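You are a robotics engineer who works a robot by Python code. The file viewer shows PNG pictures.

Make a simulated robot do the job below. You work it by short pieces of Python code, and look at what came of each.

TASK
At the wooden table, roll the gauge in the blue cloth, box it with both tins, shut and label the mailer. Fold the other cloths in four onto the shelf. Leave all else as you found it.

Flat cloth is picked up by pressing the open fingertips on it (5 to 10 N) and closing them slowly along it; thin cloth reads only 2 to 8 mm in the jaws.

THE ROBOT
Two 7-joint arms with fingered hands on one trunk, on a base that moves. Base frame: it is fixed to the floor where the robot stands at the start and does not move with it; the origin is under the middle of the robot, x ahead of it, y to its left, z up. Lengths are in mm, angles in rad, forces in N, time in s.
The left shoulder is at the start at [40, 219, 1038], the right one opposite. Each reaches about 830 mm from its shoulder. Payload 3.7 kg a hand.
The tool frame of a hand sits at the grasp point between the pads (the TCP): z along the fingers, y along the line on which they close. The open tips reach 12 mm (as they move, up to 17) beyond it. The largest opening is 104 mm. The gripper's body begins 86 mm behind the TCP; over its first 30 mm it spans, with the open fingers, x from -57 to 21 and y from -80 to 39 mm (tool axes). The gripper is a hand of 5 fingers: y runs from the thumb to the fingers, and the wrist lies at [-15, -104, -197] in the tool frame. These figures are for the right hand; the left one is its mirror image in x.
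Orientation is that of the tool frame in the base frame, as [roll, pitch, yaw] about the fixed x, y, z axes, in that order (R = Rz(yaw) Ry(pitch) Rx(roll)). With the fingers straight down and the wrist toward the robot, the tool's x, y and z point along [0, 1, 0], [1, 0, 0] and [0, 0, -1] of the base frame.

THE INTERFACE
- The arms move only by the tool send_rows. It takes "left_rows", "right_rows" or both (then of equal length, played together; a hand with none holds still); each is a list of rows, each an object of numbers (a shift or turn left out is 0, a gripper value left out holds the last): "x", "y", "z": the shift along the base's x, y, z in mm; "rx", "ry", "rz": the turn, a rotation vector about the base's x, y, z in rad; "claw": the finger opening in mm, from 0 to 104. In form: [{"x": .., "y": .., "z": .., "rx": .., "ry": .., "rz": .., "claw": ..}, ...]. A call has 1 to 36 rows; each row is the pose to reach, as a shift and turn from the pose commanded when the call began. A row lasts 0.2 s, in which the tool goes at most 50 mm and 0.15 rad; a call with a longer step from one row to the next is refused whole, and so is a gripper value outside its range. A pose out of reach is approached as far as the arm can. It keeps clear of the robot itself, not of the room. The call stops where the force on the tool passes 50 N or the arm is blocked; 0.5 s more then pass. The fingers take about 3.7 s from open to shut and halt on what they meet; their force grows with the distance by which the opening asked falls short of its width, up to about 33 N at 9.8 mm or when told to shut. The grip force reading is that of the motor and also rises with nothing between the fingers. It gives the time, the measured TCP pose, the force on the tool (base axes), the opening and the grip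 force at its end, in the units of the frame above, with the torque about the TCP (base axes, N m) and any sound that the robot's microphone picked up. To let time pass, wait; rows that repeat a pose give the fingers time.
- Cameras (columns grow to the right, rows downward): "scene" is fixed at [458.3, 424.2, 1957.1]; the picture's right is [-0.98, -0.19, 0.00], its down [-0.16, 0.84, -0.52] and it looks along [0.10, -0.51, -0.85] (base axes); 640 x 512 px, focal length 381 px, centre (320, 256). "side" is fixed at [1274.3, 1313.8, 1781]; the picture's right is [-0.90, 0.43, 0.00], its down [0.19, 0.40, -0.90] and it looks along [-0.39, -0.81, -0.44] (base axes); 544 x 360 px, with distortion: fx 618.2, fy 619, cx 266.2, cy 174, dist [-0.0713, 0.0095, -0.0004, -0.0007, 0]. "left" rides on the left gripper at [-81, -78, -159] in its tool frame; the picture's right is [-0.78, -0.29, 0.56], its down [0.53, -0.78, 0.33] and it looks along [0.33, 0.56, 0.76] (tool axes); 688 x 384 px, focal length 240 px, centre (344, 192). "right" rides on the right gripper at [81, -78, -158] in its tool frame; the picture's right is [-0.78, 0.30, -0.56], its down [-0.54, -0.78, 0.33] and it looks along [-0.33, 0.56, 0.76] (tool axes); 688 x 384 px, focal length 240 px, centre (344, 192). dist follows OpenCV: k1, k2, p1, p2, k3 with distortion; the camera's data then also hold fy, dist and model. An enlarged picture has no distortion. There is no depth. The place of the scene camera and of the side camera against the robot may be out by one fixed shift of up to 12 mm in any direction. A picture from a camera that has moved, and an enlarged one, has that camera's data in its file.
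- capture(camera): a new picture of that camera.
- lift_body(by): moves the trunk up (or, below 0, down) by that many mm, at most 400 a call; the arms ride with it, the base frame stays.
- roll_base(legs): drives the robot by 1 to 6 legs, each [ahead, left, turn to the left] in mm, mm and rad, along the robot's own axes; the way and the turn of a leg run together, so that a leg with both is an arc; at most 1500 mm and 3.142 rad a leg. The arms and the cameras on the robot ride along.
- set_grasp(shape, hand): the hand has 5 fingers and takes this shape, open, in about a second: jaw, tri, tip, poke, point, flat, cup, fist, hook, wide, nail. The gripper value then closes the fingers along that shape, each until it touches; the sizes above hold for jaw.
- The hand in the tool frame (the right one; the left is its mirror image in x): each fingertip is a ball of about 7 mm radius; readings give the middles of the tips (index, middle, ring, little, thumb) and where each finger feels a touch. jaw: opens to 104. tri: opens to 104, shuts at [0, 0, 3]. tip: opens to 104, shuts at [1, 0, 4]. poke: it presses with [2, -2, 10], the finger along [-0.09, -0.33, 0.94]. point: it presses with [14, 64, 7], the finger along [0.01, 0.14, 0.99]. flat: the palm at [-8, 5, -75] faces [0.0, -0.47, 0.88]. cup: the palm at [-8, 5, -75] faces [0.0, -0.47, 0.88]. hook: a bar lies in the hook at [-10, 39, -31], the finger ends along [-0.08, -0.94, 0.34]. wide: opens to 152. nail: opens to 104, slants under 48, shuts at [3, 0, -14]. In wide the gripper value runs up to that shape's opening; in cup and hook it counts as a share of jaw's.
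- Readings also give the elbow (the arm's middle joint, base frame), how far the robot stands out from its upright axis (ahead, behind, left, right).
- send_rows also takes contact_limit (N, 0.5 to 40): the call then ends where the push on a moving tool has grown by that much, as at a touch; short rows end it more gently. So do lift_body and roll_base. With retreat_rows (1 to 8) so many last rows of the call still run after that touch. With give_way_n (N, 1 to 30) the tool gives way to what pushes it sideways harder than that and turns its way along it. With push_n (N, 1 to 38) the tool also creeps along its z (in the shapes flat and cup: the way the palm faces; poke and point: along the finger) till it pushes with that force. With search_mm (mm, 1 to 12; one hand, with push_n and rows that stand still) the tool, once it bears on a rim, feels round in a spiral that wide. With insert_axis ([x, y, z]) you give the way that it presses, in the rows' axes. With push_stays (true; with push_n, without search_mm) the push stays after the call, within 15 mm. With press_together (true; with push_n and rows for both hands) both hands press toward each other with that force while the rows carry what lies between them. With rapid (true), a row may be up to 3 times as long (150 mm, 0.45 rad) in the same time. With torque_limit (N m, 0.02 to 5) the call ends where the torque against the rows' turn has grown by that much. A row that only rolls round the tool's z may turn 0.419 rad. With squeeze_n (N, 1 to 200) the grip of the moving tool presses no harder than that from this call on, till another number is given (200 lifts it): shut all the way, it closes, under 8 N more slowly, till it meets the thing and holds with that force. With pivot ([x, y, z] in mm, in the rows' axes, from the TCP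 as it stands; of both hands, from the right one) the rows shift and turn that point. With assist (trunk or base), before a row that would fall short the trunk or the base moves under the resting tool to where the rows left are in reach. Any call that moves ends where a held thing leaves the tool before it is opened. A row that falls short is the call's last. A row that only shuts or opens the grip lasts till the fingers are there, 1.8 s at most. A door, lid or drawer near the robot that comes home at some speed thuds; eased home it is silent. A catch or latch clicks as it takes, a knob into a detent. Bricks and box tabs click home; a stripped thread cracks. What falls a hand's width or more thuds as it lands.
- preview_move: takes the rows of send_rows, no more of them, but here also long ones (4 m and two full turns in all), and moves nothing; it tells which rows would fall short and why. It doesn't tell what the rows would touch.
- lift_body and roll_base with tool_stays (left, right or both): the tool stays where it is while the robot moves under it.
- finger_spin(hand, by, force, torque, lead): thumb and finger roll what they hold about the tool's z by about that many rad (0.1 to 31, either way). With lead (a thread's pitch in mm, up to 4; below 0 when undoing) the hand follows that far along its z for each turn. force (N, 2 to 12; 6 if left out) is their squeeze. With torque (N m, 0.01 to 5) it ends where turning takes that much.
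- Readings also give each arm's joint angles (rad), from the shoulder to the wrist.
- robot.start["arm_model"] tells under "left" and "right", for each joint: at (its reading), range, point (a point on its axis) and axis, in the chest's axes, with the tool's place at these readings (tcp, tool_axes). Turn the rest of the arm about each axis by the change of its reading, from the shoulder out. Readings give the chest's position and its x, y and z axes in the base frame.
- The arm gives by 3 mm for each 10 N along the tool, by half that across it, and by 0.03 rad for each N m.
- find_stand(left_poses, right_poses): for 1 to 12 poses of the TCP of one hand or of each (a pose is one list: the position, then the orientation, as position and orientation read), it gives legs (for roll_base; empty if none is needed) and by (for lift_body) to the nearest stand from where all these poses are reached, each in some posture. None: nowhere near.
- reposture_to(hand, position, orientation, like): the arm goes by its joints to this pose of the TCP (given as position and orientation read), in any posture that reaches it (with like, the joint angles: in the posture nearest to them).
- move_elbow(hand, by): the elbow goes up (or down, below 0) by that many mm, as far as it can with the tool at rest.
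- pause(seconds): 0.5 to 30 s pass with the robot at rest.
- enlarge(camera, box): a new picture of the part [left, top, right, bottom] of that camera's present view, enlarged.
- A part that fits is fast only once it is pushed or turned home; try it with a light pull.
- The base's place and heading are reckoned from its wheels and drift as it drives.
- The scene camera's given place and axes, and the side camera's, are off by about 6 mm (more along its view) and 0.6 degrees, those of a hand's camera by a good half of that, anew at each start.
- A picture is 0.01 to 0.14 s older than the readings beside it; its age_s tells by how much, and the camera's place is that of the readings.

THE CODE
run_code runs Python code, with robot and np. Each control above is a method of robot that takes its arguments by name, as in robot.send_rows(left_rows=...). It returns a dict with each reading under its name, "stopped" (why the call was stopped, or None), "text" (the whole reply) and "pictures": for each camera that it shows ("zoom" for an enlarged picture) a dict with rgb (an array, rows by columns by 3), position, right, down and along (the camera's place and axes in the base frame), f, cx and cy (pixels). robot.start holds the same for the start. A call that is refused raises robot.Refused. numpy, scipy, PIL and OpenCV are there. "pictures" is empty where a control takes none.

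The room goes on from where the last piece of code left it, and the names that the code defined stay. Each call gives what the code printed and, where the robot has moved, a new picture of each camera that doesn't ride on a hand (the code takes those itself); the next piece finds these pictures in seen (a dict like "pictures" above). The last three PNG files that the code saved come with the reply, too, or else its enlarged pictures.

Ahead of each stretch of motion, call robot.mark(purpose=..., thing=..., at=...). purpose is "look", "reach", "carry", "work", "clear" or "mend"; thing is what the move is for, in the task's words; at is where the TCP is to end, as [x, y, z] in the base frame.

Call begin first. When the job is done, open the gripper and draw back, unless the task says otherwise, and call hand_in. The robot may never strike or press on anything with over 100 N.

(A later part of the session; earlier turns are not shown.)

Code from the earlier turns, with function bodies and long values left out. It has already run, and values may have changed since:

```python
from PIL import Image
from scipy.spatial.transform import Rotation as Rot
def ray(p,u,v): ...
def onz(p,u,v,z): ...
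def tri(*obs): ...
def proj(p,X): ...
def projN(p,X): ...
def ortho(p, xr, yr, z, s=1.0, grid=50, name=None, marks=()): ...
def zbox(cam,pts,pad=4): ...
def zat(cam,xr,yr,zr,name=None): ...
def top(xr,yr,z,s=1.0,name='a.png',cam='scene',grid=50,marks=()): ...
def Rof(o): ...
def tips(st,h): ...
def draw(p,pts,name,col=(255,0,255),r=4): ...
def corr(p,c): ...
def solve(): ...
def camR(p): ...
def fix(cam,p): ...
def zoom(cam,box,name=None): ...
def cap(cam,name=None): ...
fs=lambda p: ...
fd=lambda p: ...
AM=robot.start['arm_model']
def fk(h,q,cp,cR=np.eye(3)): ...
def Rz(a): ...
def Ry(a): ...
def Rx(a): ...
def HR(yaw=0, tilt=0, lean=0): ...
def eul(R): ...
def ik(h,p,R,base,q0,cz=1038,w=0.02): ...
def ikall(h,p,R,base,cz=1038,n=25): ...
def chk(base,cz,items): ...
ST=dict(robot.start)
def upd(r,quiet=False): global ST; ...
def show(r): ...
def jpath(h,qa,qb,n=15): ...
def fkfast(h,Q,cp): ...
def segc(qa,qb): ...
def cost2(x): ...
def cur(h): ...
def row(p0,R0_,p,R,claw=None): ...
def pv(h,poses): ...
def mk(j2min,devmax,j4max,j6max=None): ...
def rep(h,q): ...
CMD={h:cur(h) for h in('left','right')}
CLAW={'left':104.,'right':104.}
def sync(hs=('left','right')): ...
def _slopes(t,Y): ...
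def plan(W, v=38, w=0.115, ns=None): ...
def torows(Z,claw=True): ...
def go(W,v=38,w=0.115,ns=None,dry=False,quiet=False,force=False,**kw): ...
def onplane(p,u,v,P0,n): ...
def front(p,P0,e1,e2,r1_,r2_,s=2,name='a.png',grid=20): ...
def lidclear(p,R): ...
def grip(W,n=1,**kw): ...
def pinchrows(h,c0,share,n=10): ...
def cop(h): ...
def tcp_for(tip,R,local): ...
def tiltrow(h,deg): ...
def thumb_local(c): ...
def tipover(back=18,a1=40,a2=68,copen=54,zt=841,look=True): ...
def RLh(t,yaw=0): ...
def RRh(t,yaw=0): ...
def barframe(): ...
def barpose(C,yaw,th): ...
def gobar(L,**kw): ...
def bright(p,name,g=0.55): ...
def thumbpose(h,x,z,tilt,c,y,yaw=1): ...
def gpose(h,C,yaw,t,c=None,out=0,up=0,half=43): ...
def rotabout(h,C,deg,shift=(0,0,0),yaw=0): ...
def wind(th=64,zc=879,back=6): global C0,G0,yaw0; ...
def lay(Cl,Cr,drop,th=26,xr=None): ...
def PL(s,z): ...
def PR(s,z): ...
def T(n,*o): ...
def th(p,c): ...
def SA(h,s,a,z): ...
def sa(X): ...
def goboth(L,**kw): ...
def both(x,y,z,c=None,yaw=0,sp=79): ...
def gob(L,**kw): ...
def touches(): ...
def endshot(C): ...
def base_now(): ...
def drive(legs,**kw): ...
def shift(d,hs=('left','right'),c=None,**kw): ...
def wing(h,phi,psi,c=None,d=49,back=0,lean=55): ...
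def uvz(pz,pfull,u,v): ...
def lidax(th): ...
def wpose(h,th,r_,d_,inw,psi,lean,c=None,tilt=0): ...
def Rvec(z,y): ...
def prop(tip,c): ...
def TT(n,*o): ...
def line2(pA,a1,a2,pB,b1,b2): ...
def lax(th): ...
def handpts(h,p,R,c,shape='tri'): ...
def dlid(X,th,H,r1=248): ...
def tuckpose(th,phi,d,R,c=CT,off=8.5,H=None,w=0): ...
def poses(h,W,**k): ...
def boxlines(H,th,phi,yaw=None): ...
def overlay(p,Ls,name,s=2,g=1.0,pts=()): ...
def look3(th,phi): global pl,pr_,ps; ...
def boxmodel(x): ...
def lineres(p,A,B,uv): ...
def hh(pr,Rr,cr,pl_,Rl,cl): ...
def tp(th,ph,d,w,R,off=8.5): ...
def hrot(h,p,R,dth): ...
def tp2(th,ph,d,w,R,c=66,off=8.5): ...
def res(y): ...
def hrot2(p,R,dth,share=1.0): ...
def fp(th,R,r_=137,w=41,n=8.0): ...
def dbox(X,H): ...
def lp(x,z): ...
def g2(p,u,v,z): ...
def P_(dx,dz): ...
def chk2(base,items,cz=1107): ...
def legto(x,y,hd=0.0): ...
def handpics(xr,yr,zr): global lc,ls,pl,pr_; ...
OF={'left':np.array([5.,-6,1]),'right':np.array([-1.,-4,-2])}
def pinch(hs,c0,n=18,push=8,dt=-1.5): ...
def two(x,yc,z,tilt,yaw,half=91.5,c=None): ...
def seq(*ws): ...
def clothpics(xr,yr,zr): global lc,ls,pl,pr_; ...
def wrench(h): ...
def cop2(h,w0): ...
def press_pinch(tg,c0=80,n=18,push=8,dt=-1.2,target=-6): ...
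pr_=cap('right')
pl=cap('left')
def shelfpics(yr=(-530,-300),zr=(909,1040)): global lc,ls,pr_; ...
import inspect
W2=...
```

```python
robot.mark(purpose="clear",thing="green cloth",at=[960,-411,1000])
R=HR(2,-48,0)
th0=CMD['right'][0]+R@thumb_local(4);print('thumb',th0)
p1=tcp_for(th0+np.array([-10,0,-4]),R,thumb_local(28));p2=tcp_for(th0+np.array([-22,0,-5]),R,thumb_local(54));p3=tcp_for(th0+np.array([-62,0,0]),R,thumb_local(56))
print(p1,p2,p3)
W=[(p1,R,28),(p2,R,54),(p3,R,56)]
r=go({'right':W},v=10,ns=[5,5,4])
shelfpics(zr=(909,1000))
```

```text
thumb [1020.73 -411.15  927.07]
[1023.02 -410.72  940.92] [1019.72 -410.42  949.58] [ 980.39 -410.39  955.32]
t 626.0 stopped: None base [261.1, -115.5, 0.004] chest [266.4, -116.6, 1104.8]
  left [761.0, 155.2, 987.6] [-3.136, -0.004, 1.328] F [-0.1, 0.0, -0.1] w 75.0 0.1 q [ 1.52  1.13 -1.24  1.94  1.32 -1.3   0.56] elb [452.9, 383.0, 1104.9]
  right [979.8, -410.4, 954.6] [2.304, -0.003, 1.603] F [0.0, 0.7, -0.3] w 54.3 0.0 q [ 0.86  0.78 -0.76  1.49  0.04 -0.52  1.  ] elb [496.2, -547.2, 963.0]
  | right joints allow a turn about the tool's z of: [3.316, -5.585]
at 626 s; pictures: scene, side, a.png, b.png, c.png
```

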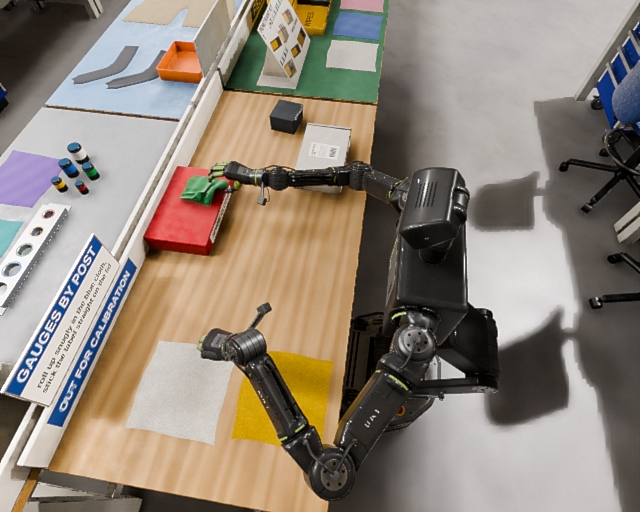

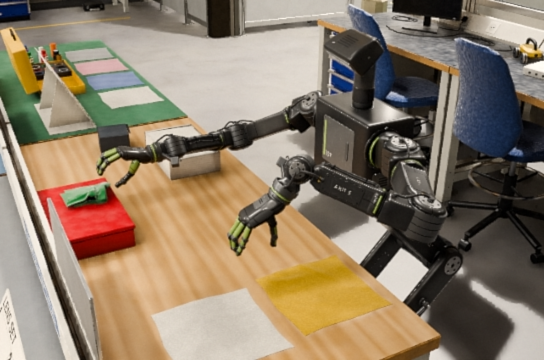

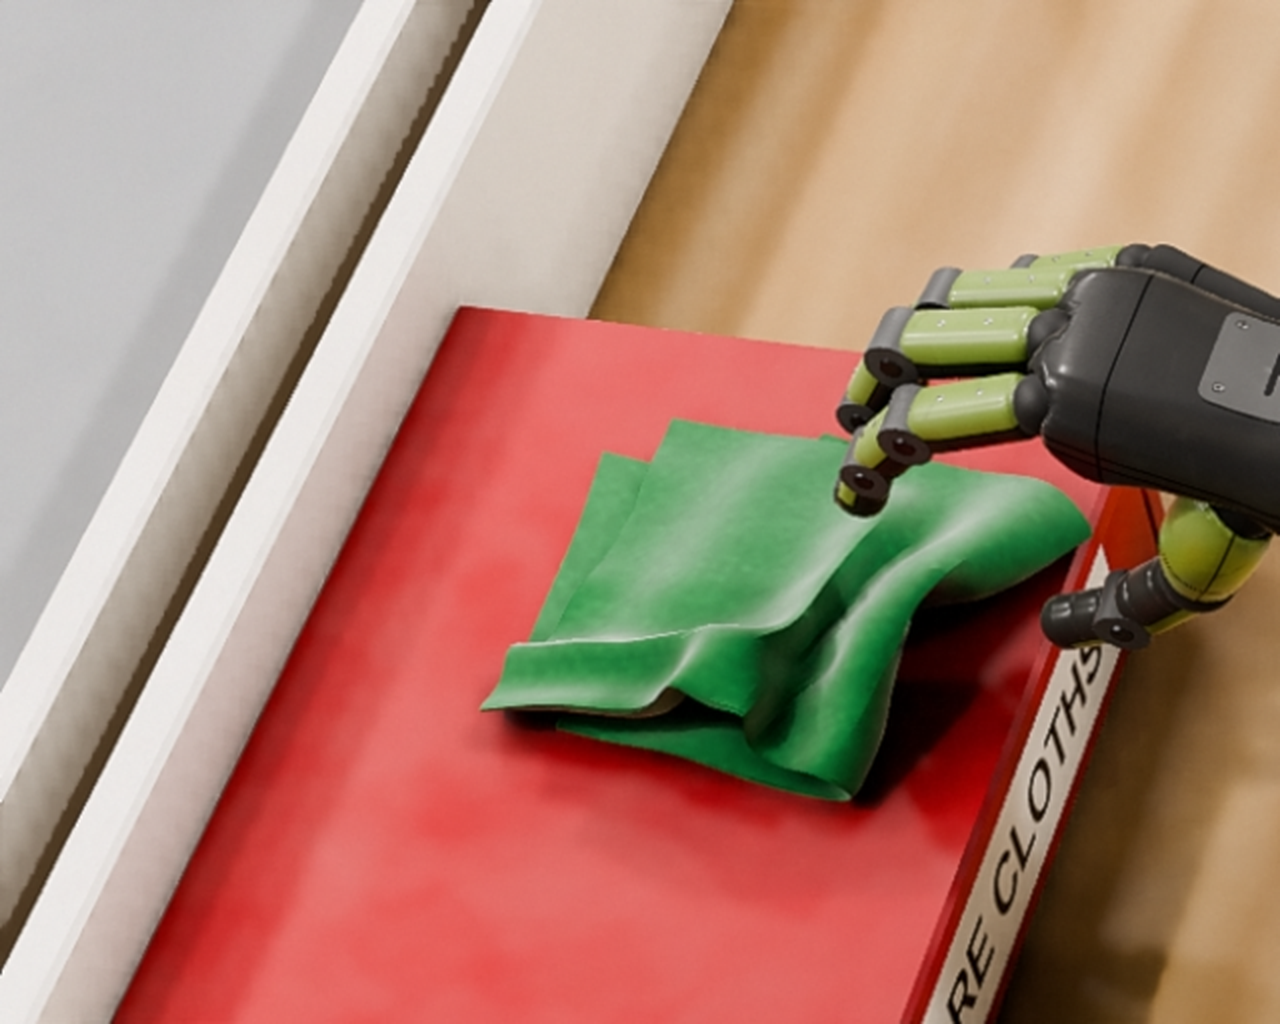

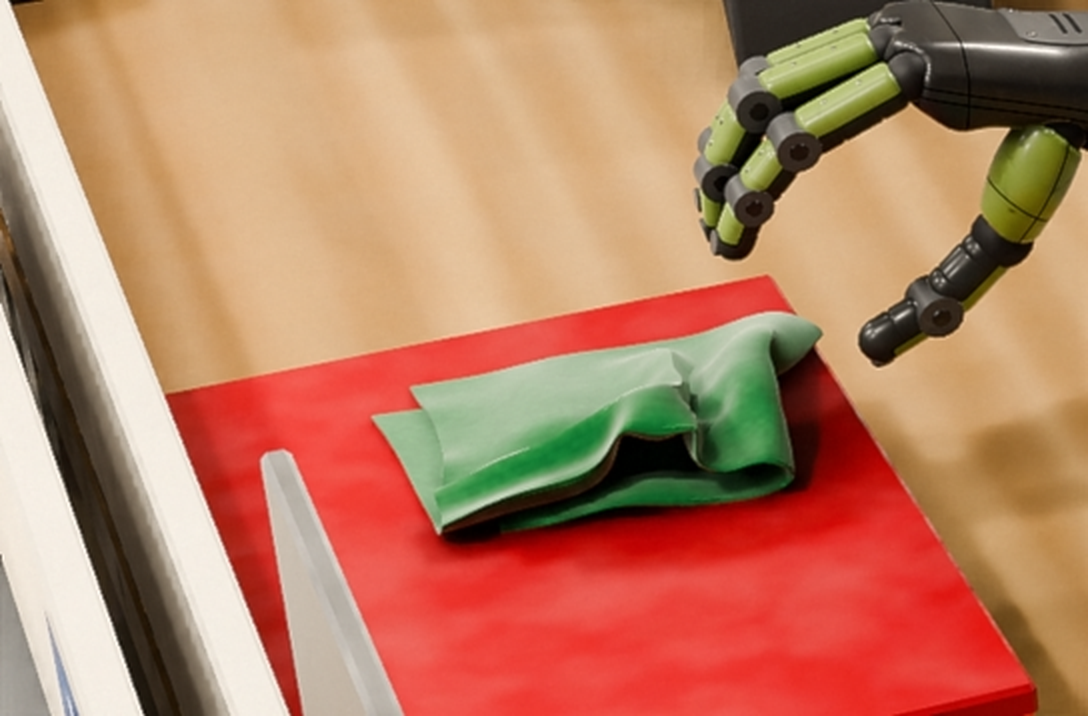

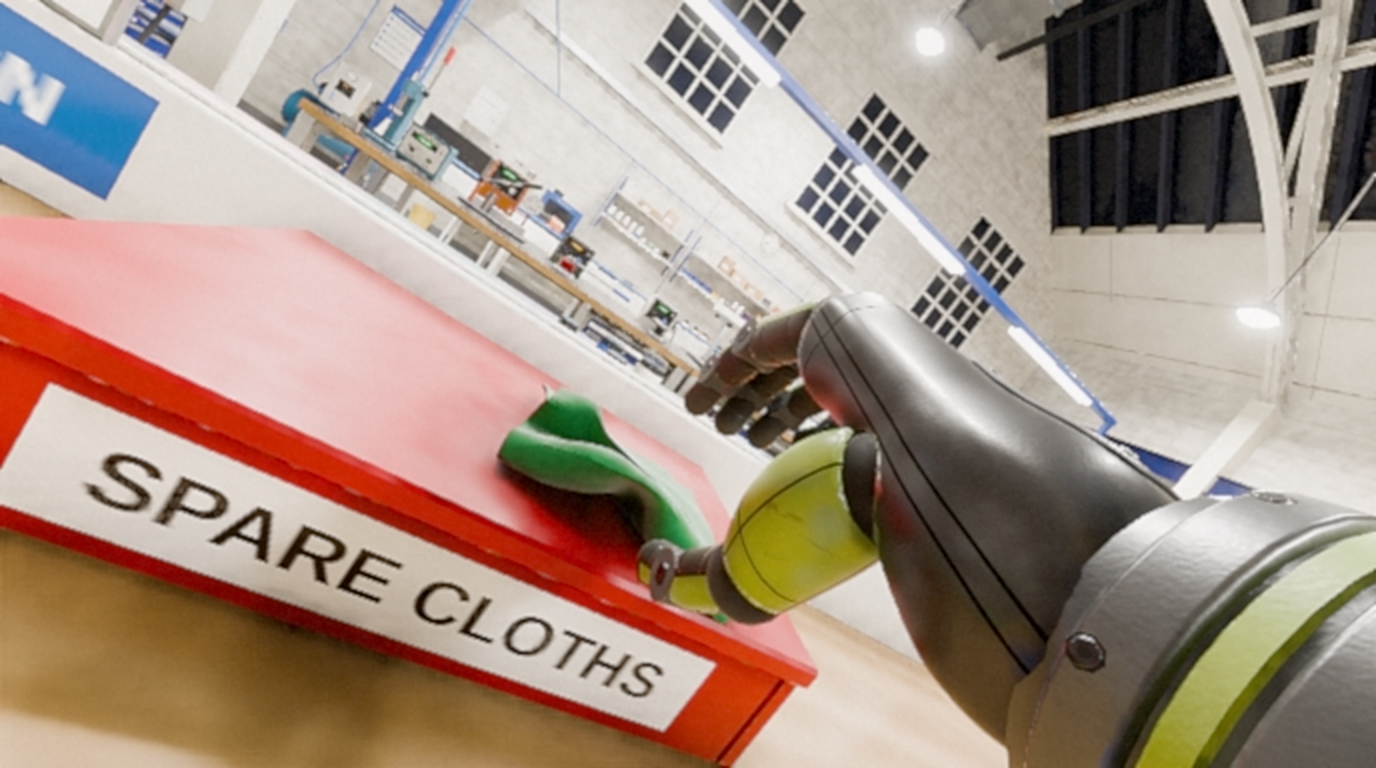

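```python
p=top([950,1200],[-530,-290],912,3.5,'a.png',grid=25)
lc=zat('scene',[970,1150],[-490,-330],[909,945]);overlay(lc,[],'b.png',g=0.8)
ls=zat('side',[970,1150],[-490,-330],[909,945]);overlay(ls,[],'c.png',g=0.8)
```

```text
at 626 s; pictures: a.png, b.png, c.png
```

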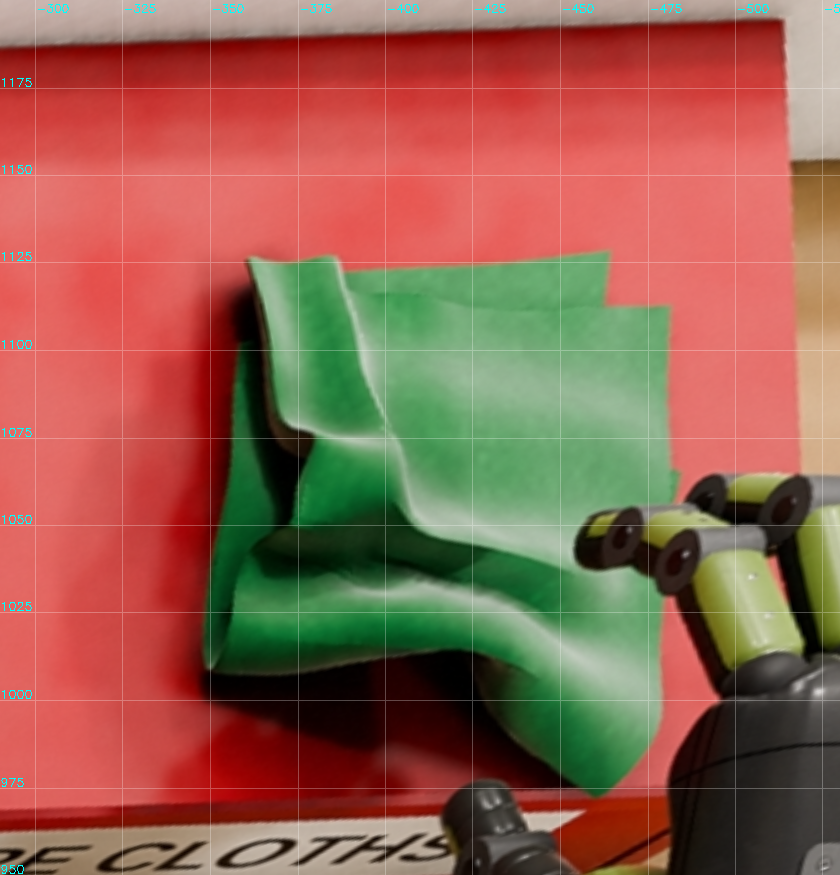

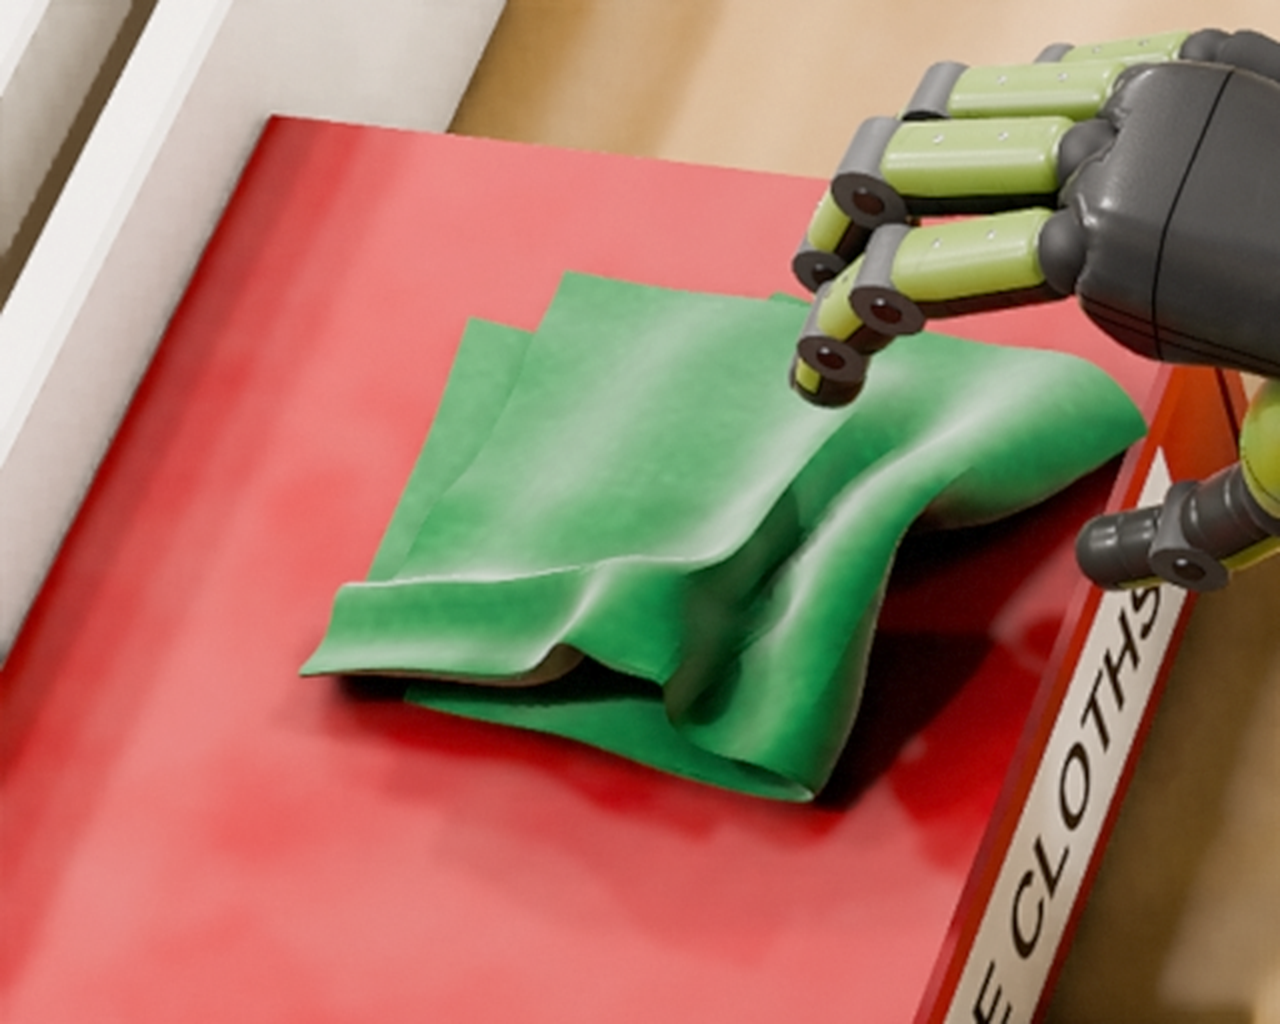

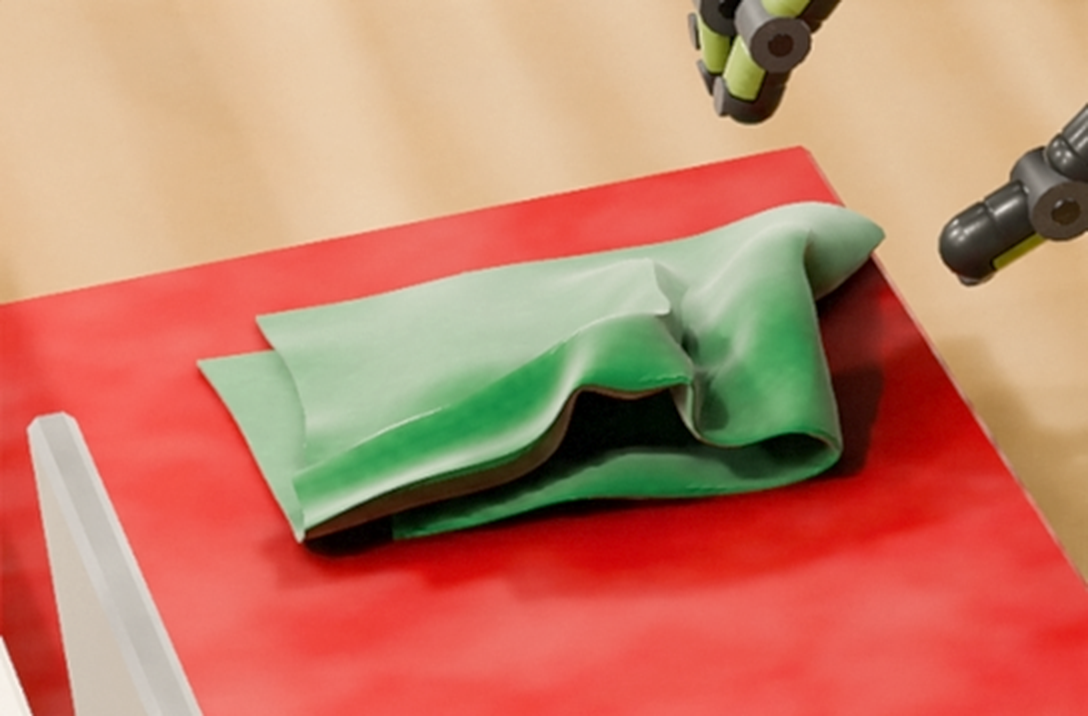

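```python
p=top([400,1050],[50,520],840,1.6,'a.png',grid=50)
p2=top([400,1050],[50,520],840,1.6,'b.png',cam='side',grid=50)
ls=zat('side',[400,600],[50,500],[700,840]);overlay(ls,[],'c.png',g=0.7)
print(ST['stands out'] if 'stands out' in ST else [k for k in ST])
print(AM['left']['range'])
```

```text
[750.0, 380.0, 570.0, 510.0]
[[-1.15192, 2.96706], [-0.40143, 2.56563], [-2.56563, 2.56563], [0.03491, 2.51327], [-2.86234, 2.86234], [-2.00713, 2.00713], [-3.00197, 3.00197]]
at 626 s; pictures: a.png, b.png, c.png
```

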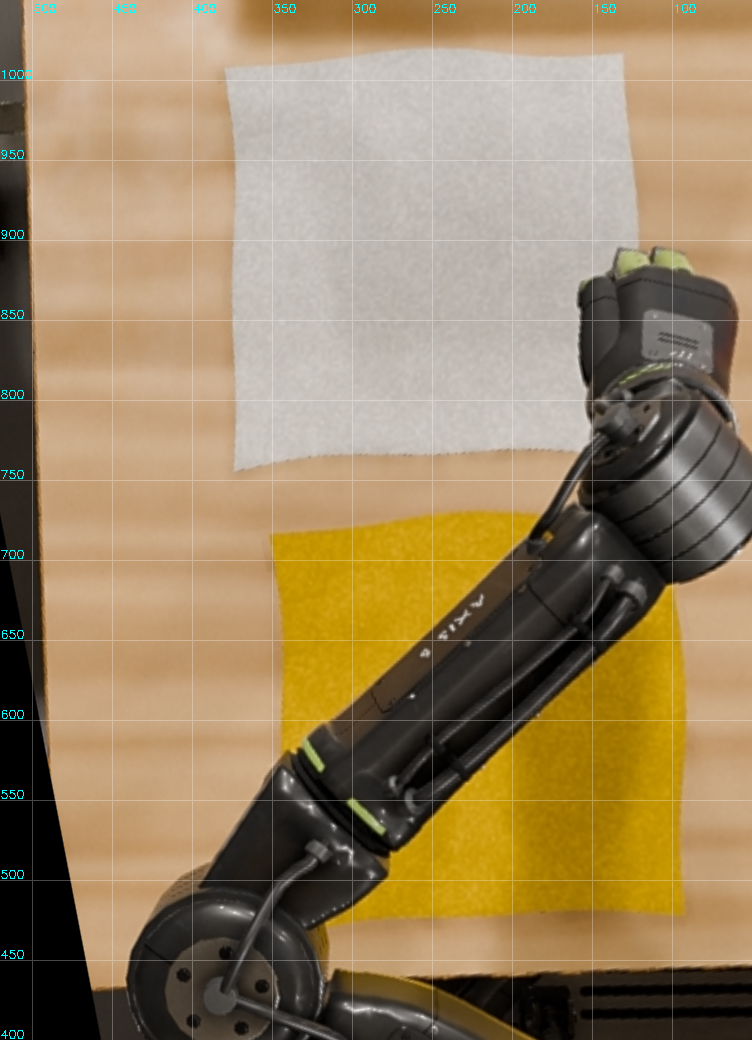

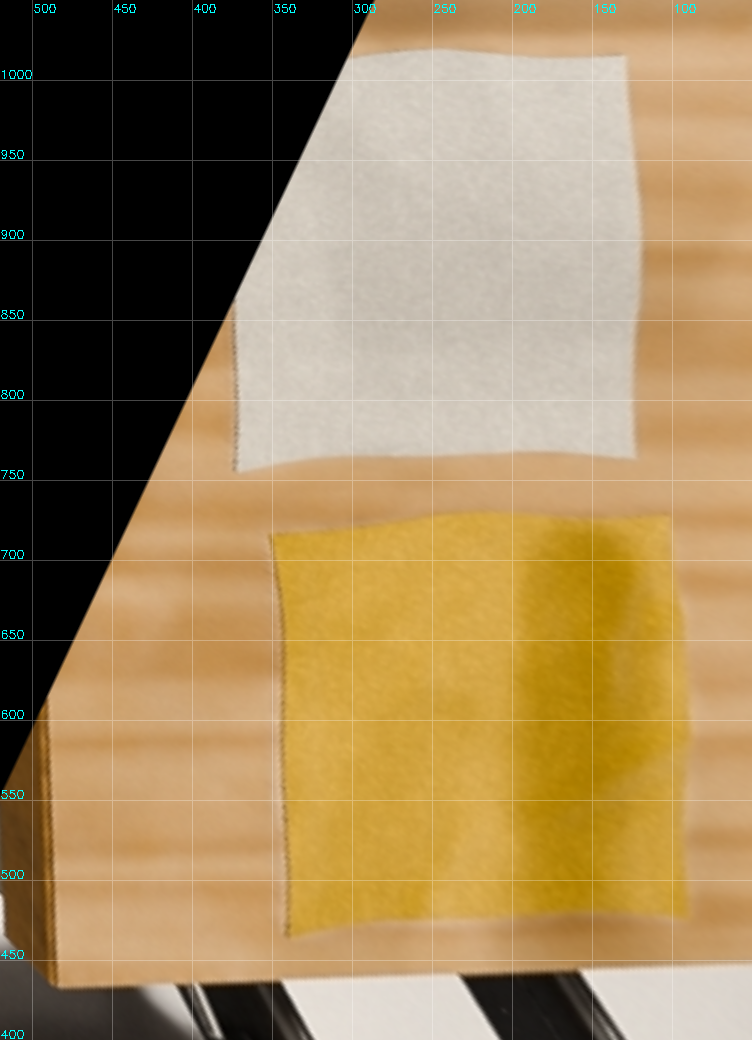

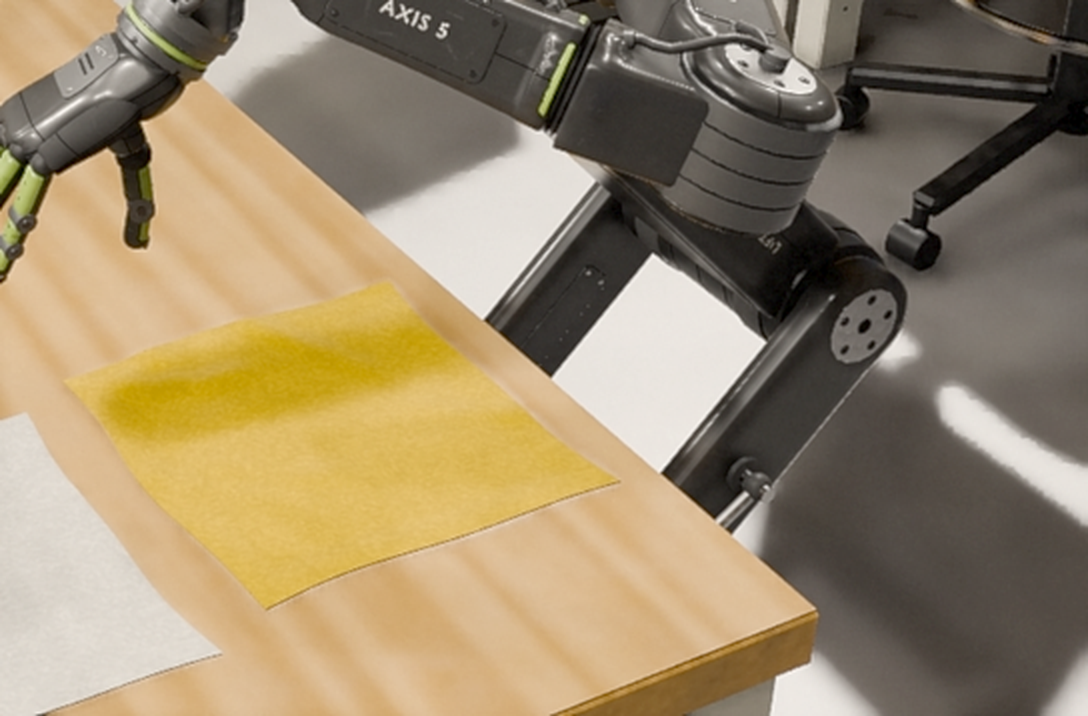

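```python
def edge(y): return 446-0.036*(y-100)
def fl(h,c): # middle between index and middle fingertip
    return np.array([-2.5 if h=='right' else 2.5,c/2+7.2,3.5])
print(ST['right_fingertips'],ST['right_gripper_width'],ST['left_fingertips'],ST['left_gripper_width'])
qL=np.array(ST['left_joint angles']);qR=np.array(ST['right_joint angles'])
YL,YR=317,119
for bx in (-40,0,40):
  for cz in (1104,):
    items=[]
    for h,y,s in(('left',YL,-1),('right',YR,1)):
        R=HR(s*10+2,-50,0)
        items+=[('press',h,tcp_for([edge(y)+60,y,849],R,fl(h,80)),R),('edge',h,tcp_for([edge(y)-1,y,849],R,fl(h,80)),R),('shut',h,tcp_for([edge(y)-1,y,849],R,fl(h,2)),R),
                ('mid',h,[545,y,930],HR(s*12+2,-22,0)),('end',h,[637,y,862],HR(s*14+2,12,0))]
    chk2((bx,210),items,cz)
for i in range(5): print(items[i][0],hh(np.array(items[5+i][2]),items[5+i][3],40,np.array(items[i][2]),items[i][3],40))
```

```text
[[5.9, 33.9, 3.9], [-10.1, 34.3, 4.4], [-28.1, 34.9, 1.4], [-42.9, 37.7, -12.0], [-0.3, -34.2, 3.3]] 54.3 [[-6.1, 44.1, 3.9], [11.6, 44.3, 3.7], [28.3, 44.3, -0.2], [42.4, 43.8, -12.6], [-0.2, -44.4, 3.2]] 75.0
base (-40, 210)
  press      left  err 0 m 0.48 [ 0.12  0.51 -0.71  2.03 -0.8  -0.73  1.22] elb [ 49. 573. 825.] wr [251. 364. 862.]
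  edge       left  err 0 m 0.32 [-0.02  0.58 -0.76  2.19 -0.93 -0.81  1.28] elb [  8. 592. 831.] wr [190. 364. 862.]
  shut       left  err 0 m 0.30 [ 0.06  0.54 -0.72  2.21 -0.76 -0.83  1.13] elb [ 32. 581. 826.] wr [215. 361. 892.]
  mid        left  err 0 m 0.61 [ 1.23  0.69 -1.24  1.9   0.48 -1.18  1.07] elb [ 244.  617. 1024.] wr [ 379.  361. 1074.]
  end        left  err 0 m 0.57 [ 1.44  0.17 -1.31  0.68  1.18 -1.2   0.3 ] elb [ 313.  465. 1068.] wr [ 580.  344. 1077.]
  press      right err 0 m 0.51 [ 0.15  0.51 -0.71  2.   -0.75 -0.65  1.21] elb [  57. -152.  828.] wr [262.  54. 862.]
  edge       right err 0 m 0.35 [ 0.01  0.58 -0.75  2.16 -0.88 -0.73  1.27] elb [  16. -171.  833.] wr [201.  54. 862.]
  shut       right err 0 m 0.33 [ 0.11  0.55 -0.73  2.18 -0.7  -0.77  1.12] elb [  43. -162.  831.] wr [226.  60. 892.]
  mid        right err 0 m 0.63 [ 1.2   0.67 -1.21  1.88  0.51 -1.14  1.  ] elb [ 245. -190. 1019.] wr [ 383.   63. 1074.]
  end        right err 0 m 0.53 [ 1.44  0.13 -1.29  0.64  1.2  -1.19  0.22] elb [ 314.  -30. 1069.] wr [ 582.   88. 1077.]
base (0, 210)
  press      left  err 0 m 0.37 [ 0.02  0.55 -0.73  2.14 -0.88 -0.78  1.26] elb [ 61. 585. 827.] wr [251. 364. 862.]
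  edge       left  err 0 m 0.24 [-0.09  0.64 -0.83  2.28 -1.05 -0.89  1.35] elb [ 28. 608. 841.] wr [190. 364. 862.]
  shut       left  err 0 m 0.21 [-0.03  0.58 -0.76  2.31 -0.86 -0.88  1.17] elb [ 45. 593. 831.] wr [215. 361. 892.]
  mid        left  err 0 m 0.45 [ 1.25  0.75 -1.29  2.06  0.46 -1.26  1.17] elb [ 274.  632. 1031.] wr [ 379.  361. 1074.]
  end        left  err 0 m 0.74 [ 1.43  0.33 -1.39  1.04  1.18 -1.23  0.51] elb [ 343.  516. 1066.] wr [ 580.  344. 1077.]
  press      right err 0 m 0.40 [ 0.05  0.55 -0.73  2.11 -0.83 -0.7   1.24] elb [  69. -164.  830.] wr [262.  54. 862.]
  edge       right err 0 m 0.26 [-0.06  0.65 -0.82  2.25 -1.   -0.81  1.34] elb [  37. -188.  843.] wr [201.  54. 862.]
  shut       right err 0 m 0.23 [ 0.01  0.59 -0.76  2.28 -0.8  -0.82  1.16] elb [  57. -173.  834.] wr [226.  60. 892.]
  mid        right err 0 m 0.47 [ 1.22  0.73 -1.26  2.04  0.48 -1.21  1.1 ] elb [ 275. -205. 1025.] wr [ 383.   63. 1074.]
  end        right err 0 m 0.71 [ 1.43  0.3  -1.38  1.02  1.2  -1.22  0.44] elb [ 345.  -84. 1065.] wr [ 582.   88. 1077.]
base (40, 210)
  press      left  err 0 m 0.28 [-0.06  0.61 -0.79  2.23 -0.99 -0.84  1.31] elb [ 78. 600. 835.] wr [251. 364. 862.]
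  edge       left  err 0 m 0.17 [-0.16  0.7  -0.92  2.34 -1.17 -0.97  1.42] elb [ 52. 623. 853.] wr [190. 364. 862.]
  shut       left  err 0 m 0.12 [-0.11  0.64 -0.83  2.39 -0.99 -0.94  1.23] elb [ 64. 607. 840.] wr [215. 361. 892.]
  mid        left  err 0 m 0.30 [ 1.27  0.8  -1.35  2.21  0.44 -1.33  1.27] elb [ 306.  643. 1039.] wr [ 379.  361. 1074.]
  end        left  err 0 m 0.75 [ 1.45  0.45 -1.45  1.3   1.18 -1.25  0.68] elb [ 371.  550. 1070.] wr [ 580.  344. 1077.]
  press      right err 0 m 0.30 [-0.03  0.61 -0.78  2.21 -0.93 -0.77  1.3 ] elb [  86. -179.  837.] wr [262.  54. 862.]
  edge       right err 0 m 0.19 [-0.12  0.71 -0.92  2.33 -1.12 -0.9   1.42] elb [  62. -204.  855.] wr [201.  54. 862.]
  shut       right err 0 m 0.14 [-0.07  0.65 -0.83  2.37 -0.93 -0.88  1.22] elb [  75. -187.  843.] wr [226.  60. 892.]
  mid        right err 0 m 0.32 [ 1.24  0.78 -1.31  2.2   0.45 -1.28  1.2 ] elb [ 307. -217. 1033.] wr [ 383.   63. 1074.]
  end        right err 0 m 0.76 [ 1.44  0.42 -1.44  1.28  1.19 -1.24  0.61] elb [ 374. -119. 1069.] wr [ 582.   88. 1077.]
press (57, 16, 16)
edge (57, 16, 16)
shut (48, 16, 16)
mid (46, 16, 16)
end (14, 16, 16)
at 626 s; pictures: none, as the robot has not moved
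```

```python
robot.mark(purpose="reach",thing="yellow cloth",at=[470,119,850])
r=drive(legto(-15,212,0.0))
sync()
handpics([400,800],[-150,520],[900,1000])
print(tips(ST,'left').round(),tips(ST,'right').round())
```

```text
t 629.2 stopped: None base [-12.9, 218.0, 0.016] chest [-11.1, 219.1, 1104.8]
  left [483.2, 491.2, 987.9] [-3.133, -0.005, 1.328] F [0.0, 0.1, -0.1] w 75.0 0.1 q [ 1.53  1.13 -1.24  1.93  1.32 -1.31  0.56] elb [176.1, 718.0, 1104.9]
  right [702.7, -74.4, 954.2] [2.303, -0.005, 1.604] F [-0.4, 0.5, -0.6] w 54.3 0.0 q [ 0.86  0.78 -0.76  1.49  0.04 -0.51  1.  ] elb [219.1, -211.1, 963.0]
[[ 525.  475.  984.]
 [ 529.  492.  984.]
 [ 533.  508.  988.]
 [ 536.  522. 1000.]
 [ 440.  502.  985.]] [[ 728.  -68.  977.]
 [ 729.  -84.  977.]
 [ 728. -102.  979.]
 [ 720. -117.  990.]
 [ 682.  -75.  927.]]
at 629 s; pictures: scene, side, a.png, b.png
```

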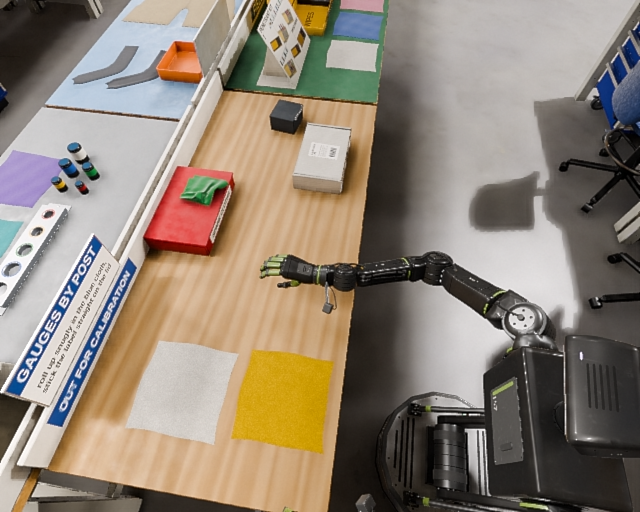

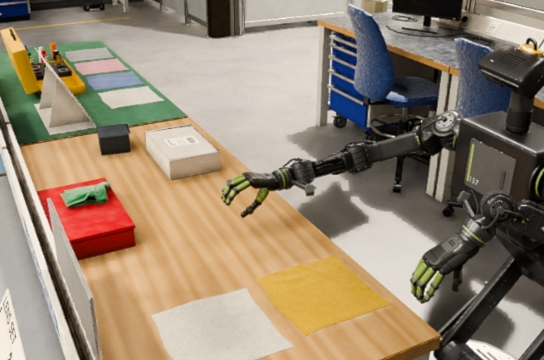

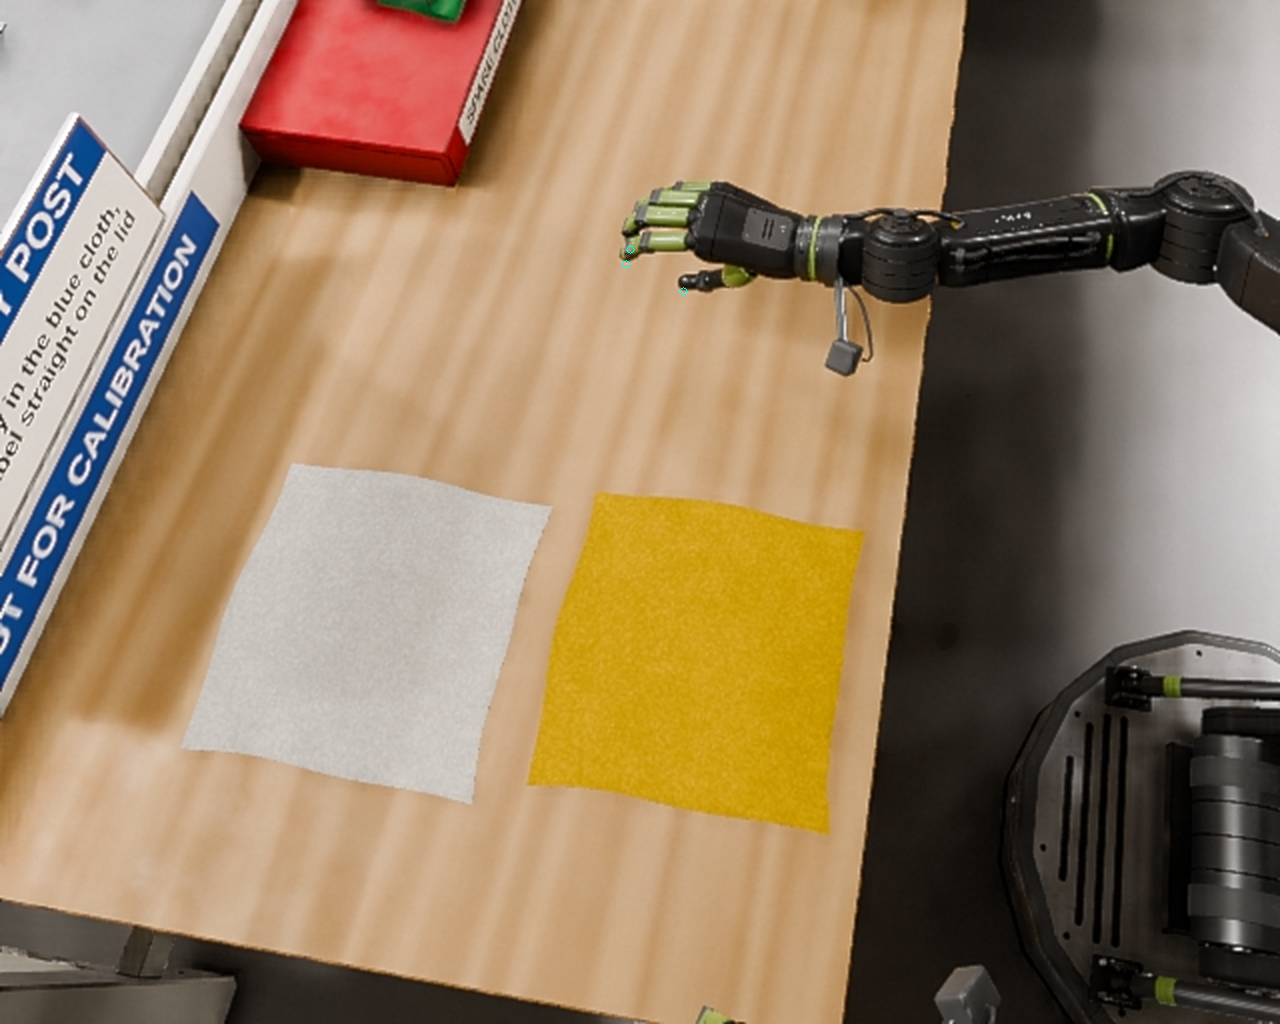

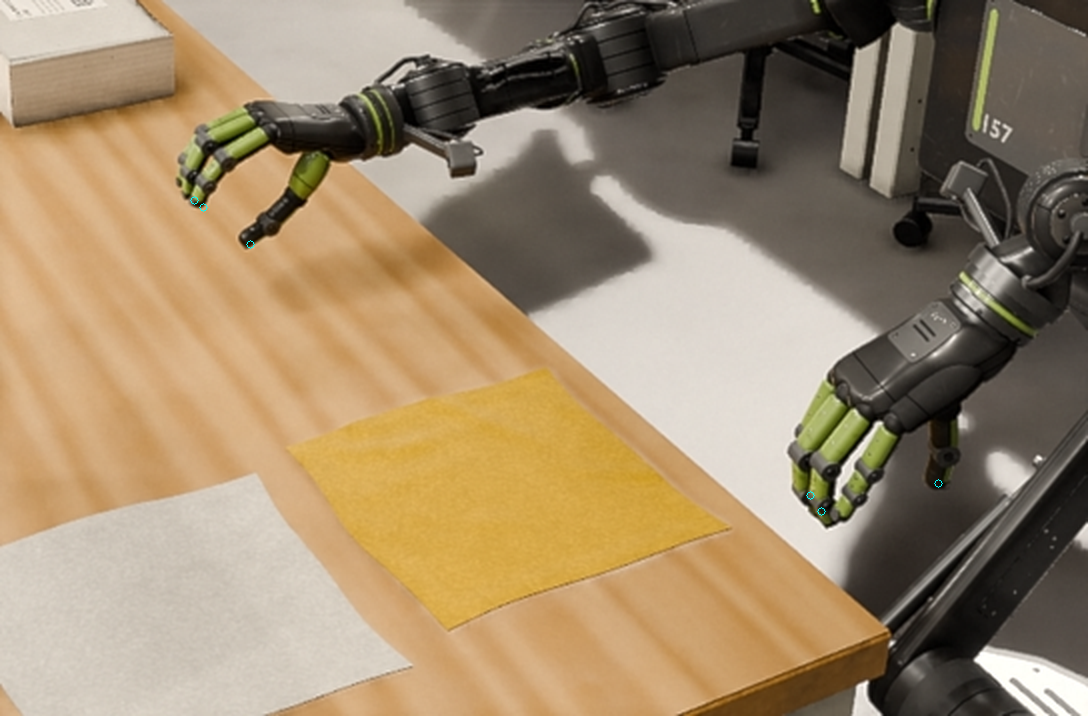

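```python
OF['right']=np.array([0.,6,-2]);OF['left']=np.array([4.,5,1])
def fpose(h,x,y,z,tilt,c,yaw=10):
    s=1 if h=='right' else -1;R=HR(s*yaw+2,tilt,0)
    return (tcp_for(np.array([x,y,z])+OF[h],R,fl(h,c)),R,c)
YY={'left':314,'right':122}
W={h:[fpose(h,edge(YY[h])+62,YY[h]+(10 if h=='left' else -10),950,-38,96),fpose(h,edge(YY[h])+57,YY[h],878,-42,96)] for h in YY}
for h in W: print([w[0].round() for w in W[h]])
out=plan(W,38,0.115)
for h in W:
    print(h,[tuple((CMD[h][0]+z[:3]+Rot.from_rotvec(z[3:6]).as_matrix()@CMD[h][1]@thumb_local(z[6]))[[0,2]].round()) for z in out[h]])
go(W,dry=True)
```

```text
[array([459., 333., 920.]), array([456., 323., 845.])]
[array([462., 111., 917.]), array([459., 121., 842.])]
left [(np.float64(437.0), np.float64(978.0)), (np.float64(434.0), np.float64(970.0)), (np.float64(430.0), np.float64(961.0)), (np.float64(427.0), np.float64(950.0)), (np.float64(424.0), np.float64(938.0)), (np.float64(422.0), np.float64(926.0)), (np.float64(420.0), np.float64(913.0)), (np.float64(418.0), np.float64(898.0)), (np.float64(417.0), np.float64(883.0)), (np.float64(417.0), np.float64(845.0)), (np.float64(417.0), np.float64(805.0))]
right [(np.float64(658.0), np.float64(922.0)), (np.float64(628.0), np.float64(918.0)), (np.float64(593.0), np.float64(915.0)), (np.float64(555.0), np.float64(911.0)), (np.float64(517.0), np.float64(906.0)), (np.float64(482.0), np.float64(901.0)), (np.float64(453.0), np.float64(895.0)), (np.float64(432.0), np.float64(889.0)), (np.float64(421.0), np.float64(880.0)), (np.float64(420.0), np.float64(843.0)), (np.float64(421.0), np.float64(802.0))]
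rows 11 every row is in reach
at 629 s; pictures: scene, side
```

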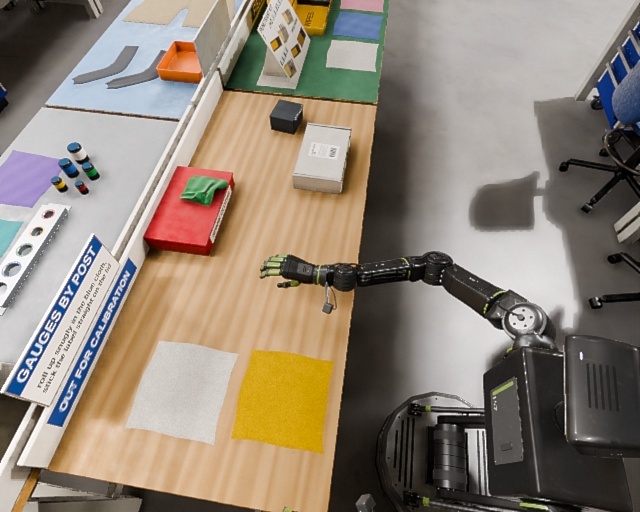

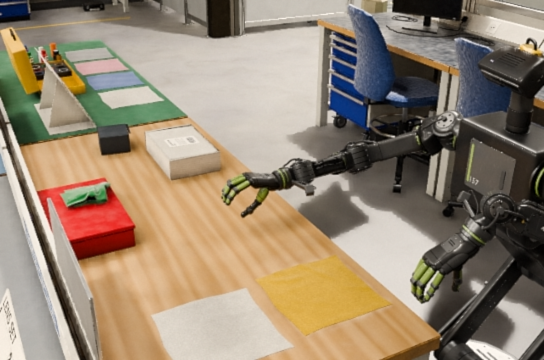

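```python
r=go(W,ns=[9,3])
def edgepics(xr=(400,560),yr=(70,370),zr=(800,900),extra=()):
    global lc,ls,pl,pr_
    P=np.vstack([tips(ST,h)[[0,1,4]]-OF[h] for h in('left','right')])
    lc=zat('scene',xr,yr,zr);ls=zat('side',xr,yr,zr)
    overlay(lc,[],'a.png',pts=P);overlay(ls,[],'b.png',pts=P)
    pl=cap('left');pr_=cap('right');ims=[]
    for h,p in(('left',pl),('right',pr_)):
        L=[(np.array([edge(60),60,840])+OF[h],np.array([edge(380),380,840])+OF[h])]+[(np.array(a)+OF[h],np.array(b)+OF[h]) for a,b in extra]
        overlay(p,L,'c.png',s=2,g=0.8);ims.append(np.array(Image.open('c.png'))[80:700,200:1300])
    Image.fromarray(np.vstack(ims)).save('c.png')
edgepics(extra=[((478,93,841),(729,100,841)),((465,341,841),(716,347,841))])
```

```text
t 632.8 stopped: None base [-13.0, 218.0, 0.016] chest [-12.3, 219.0, 1104.9]
  left [456.1, 323.2, 844.7] [2.408, 0.003, 1.436] F [0.1, -0.1, -0.4] w 97.4 0.0 q [ 0.9   0.8  -1.58  2.26 -0.5  -1.33  1.61] elb [206.0, 654.0, 958.9]
  right [458.9, 120.9, 841.8] [2.412, 0.001, 1.776] F [0.2, 0.6, -0.2] w 96.6 0.1 q [ 0.36  0.72 -0.96  2.25 -0.5  -1.02  1.21] elb [127.9, -197.1, 876.9]
  | left joints allow a turn about the tool's z of: [1.745, -1.745]
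  | right joints allow a turn about the tool's z of: [1.571, -1.745]
at 633 s; pictures: scene, side, a.png, b.png, c.png
```

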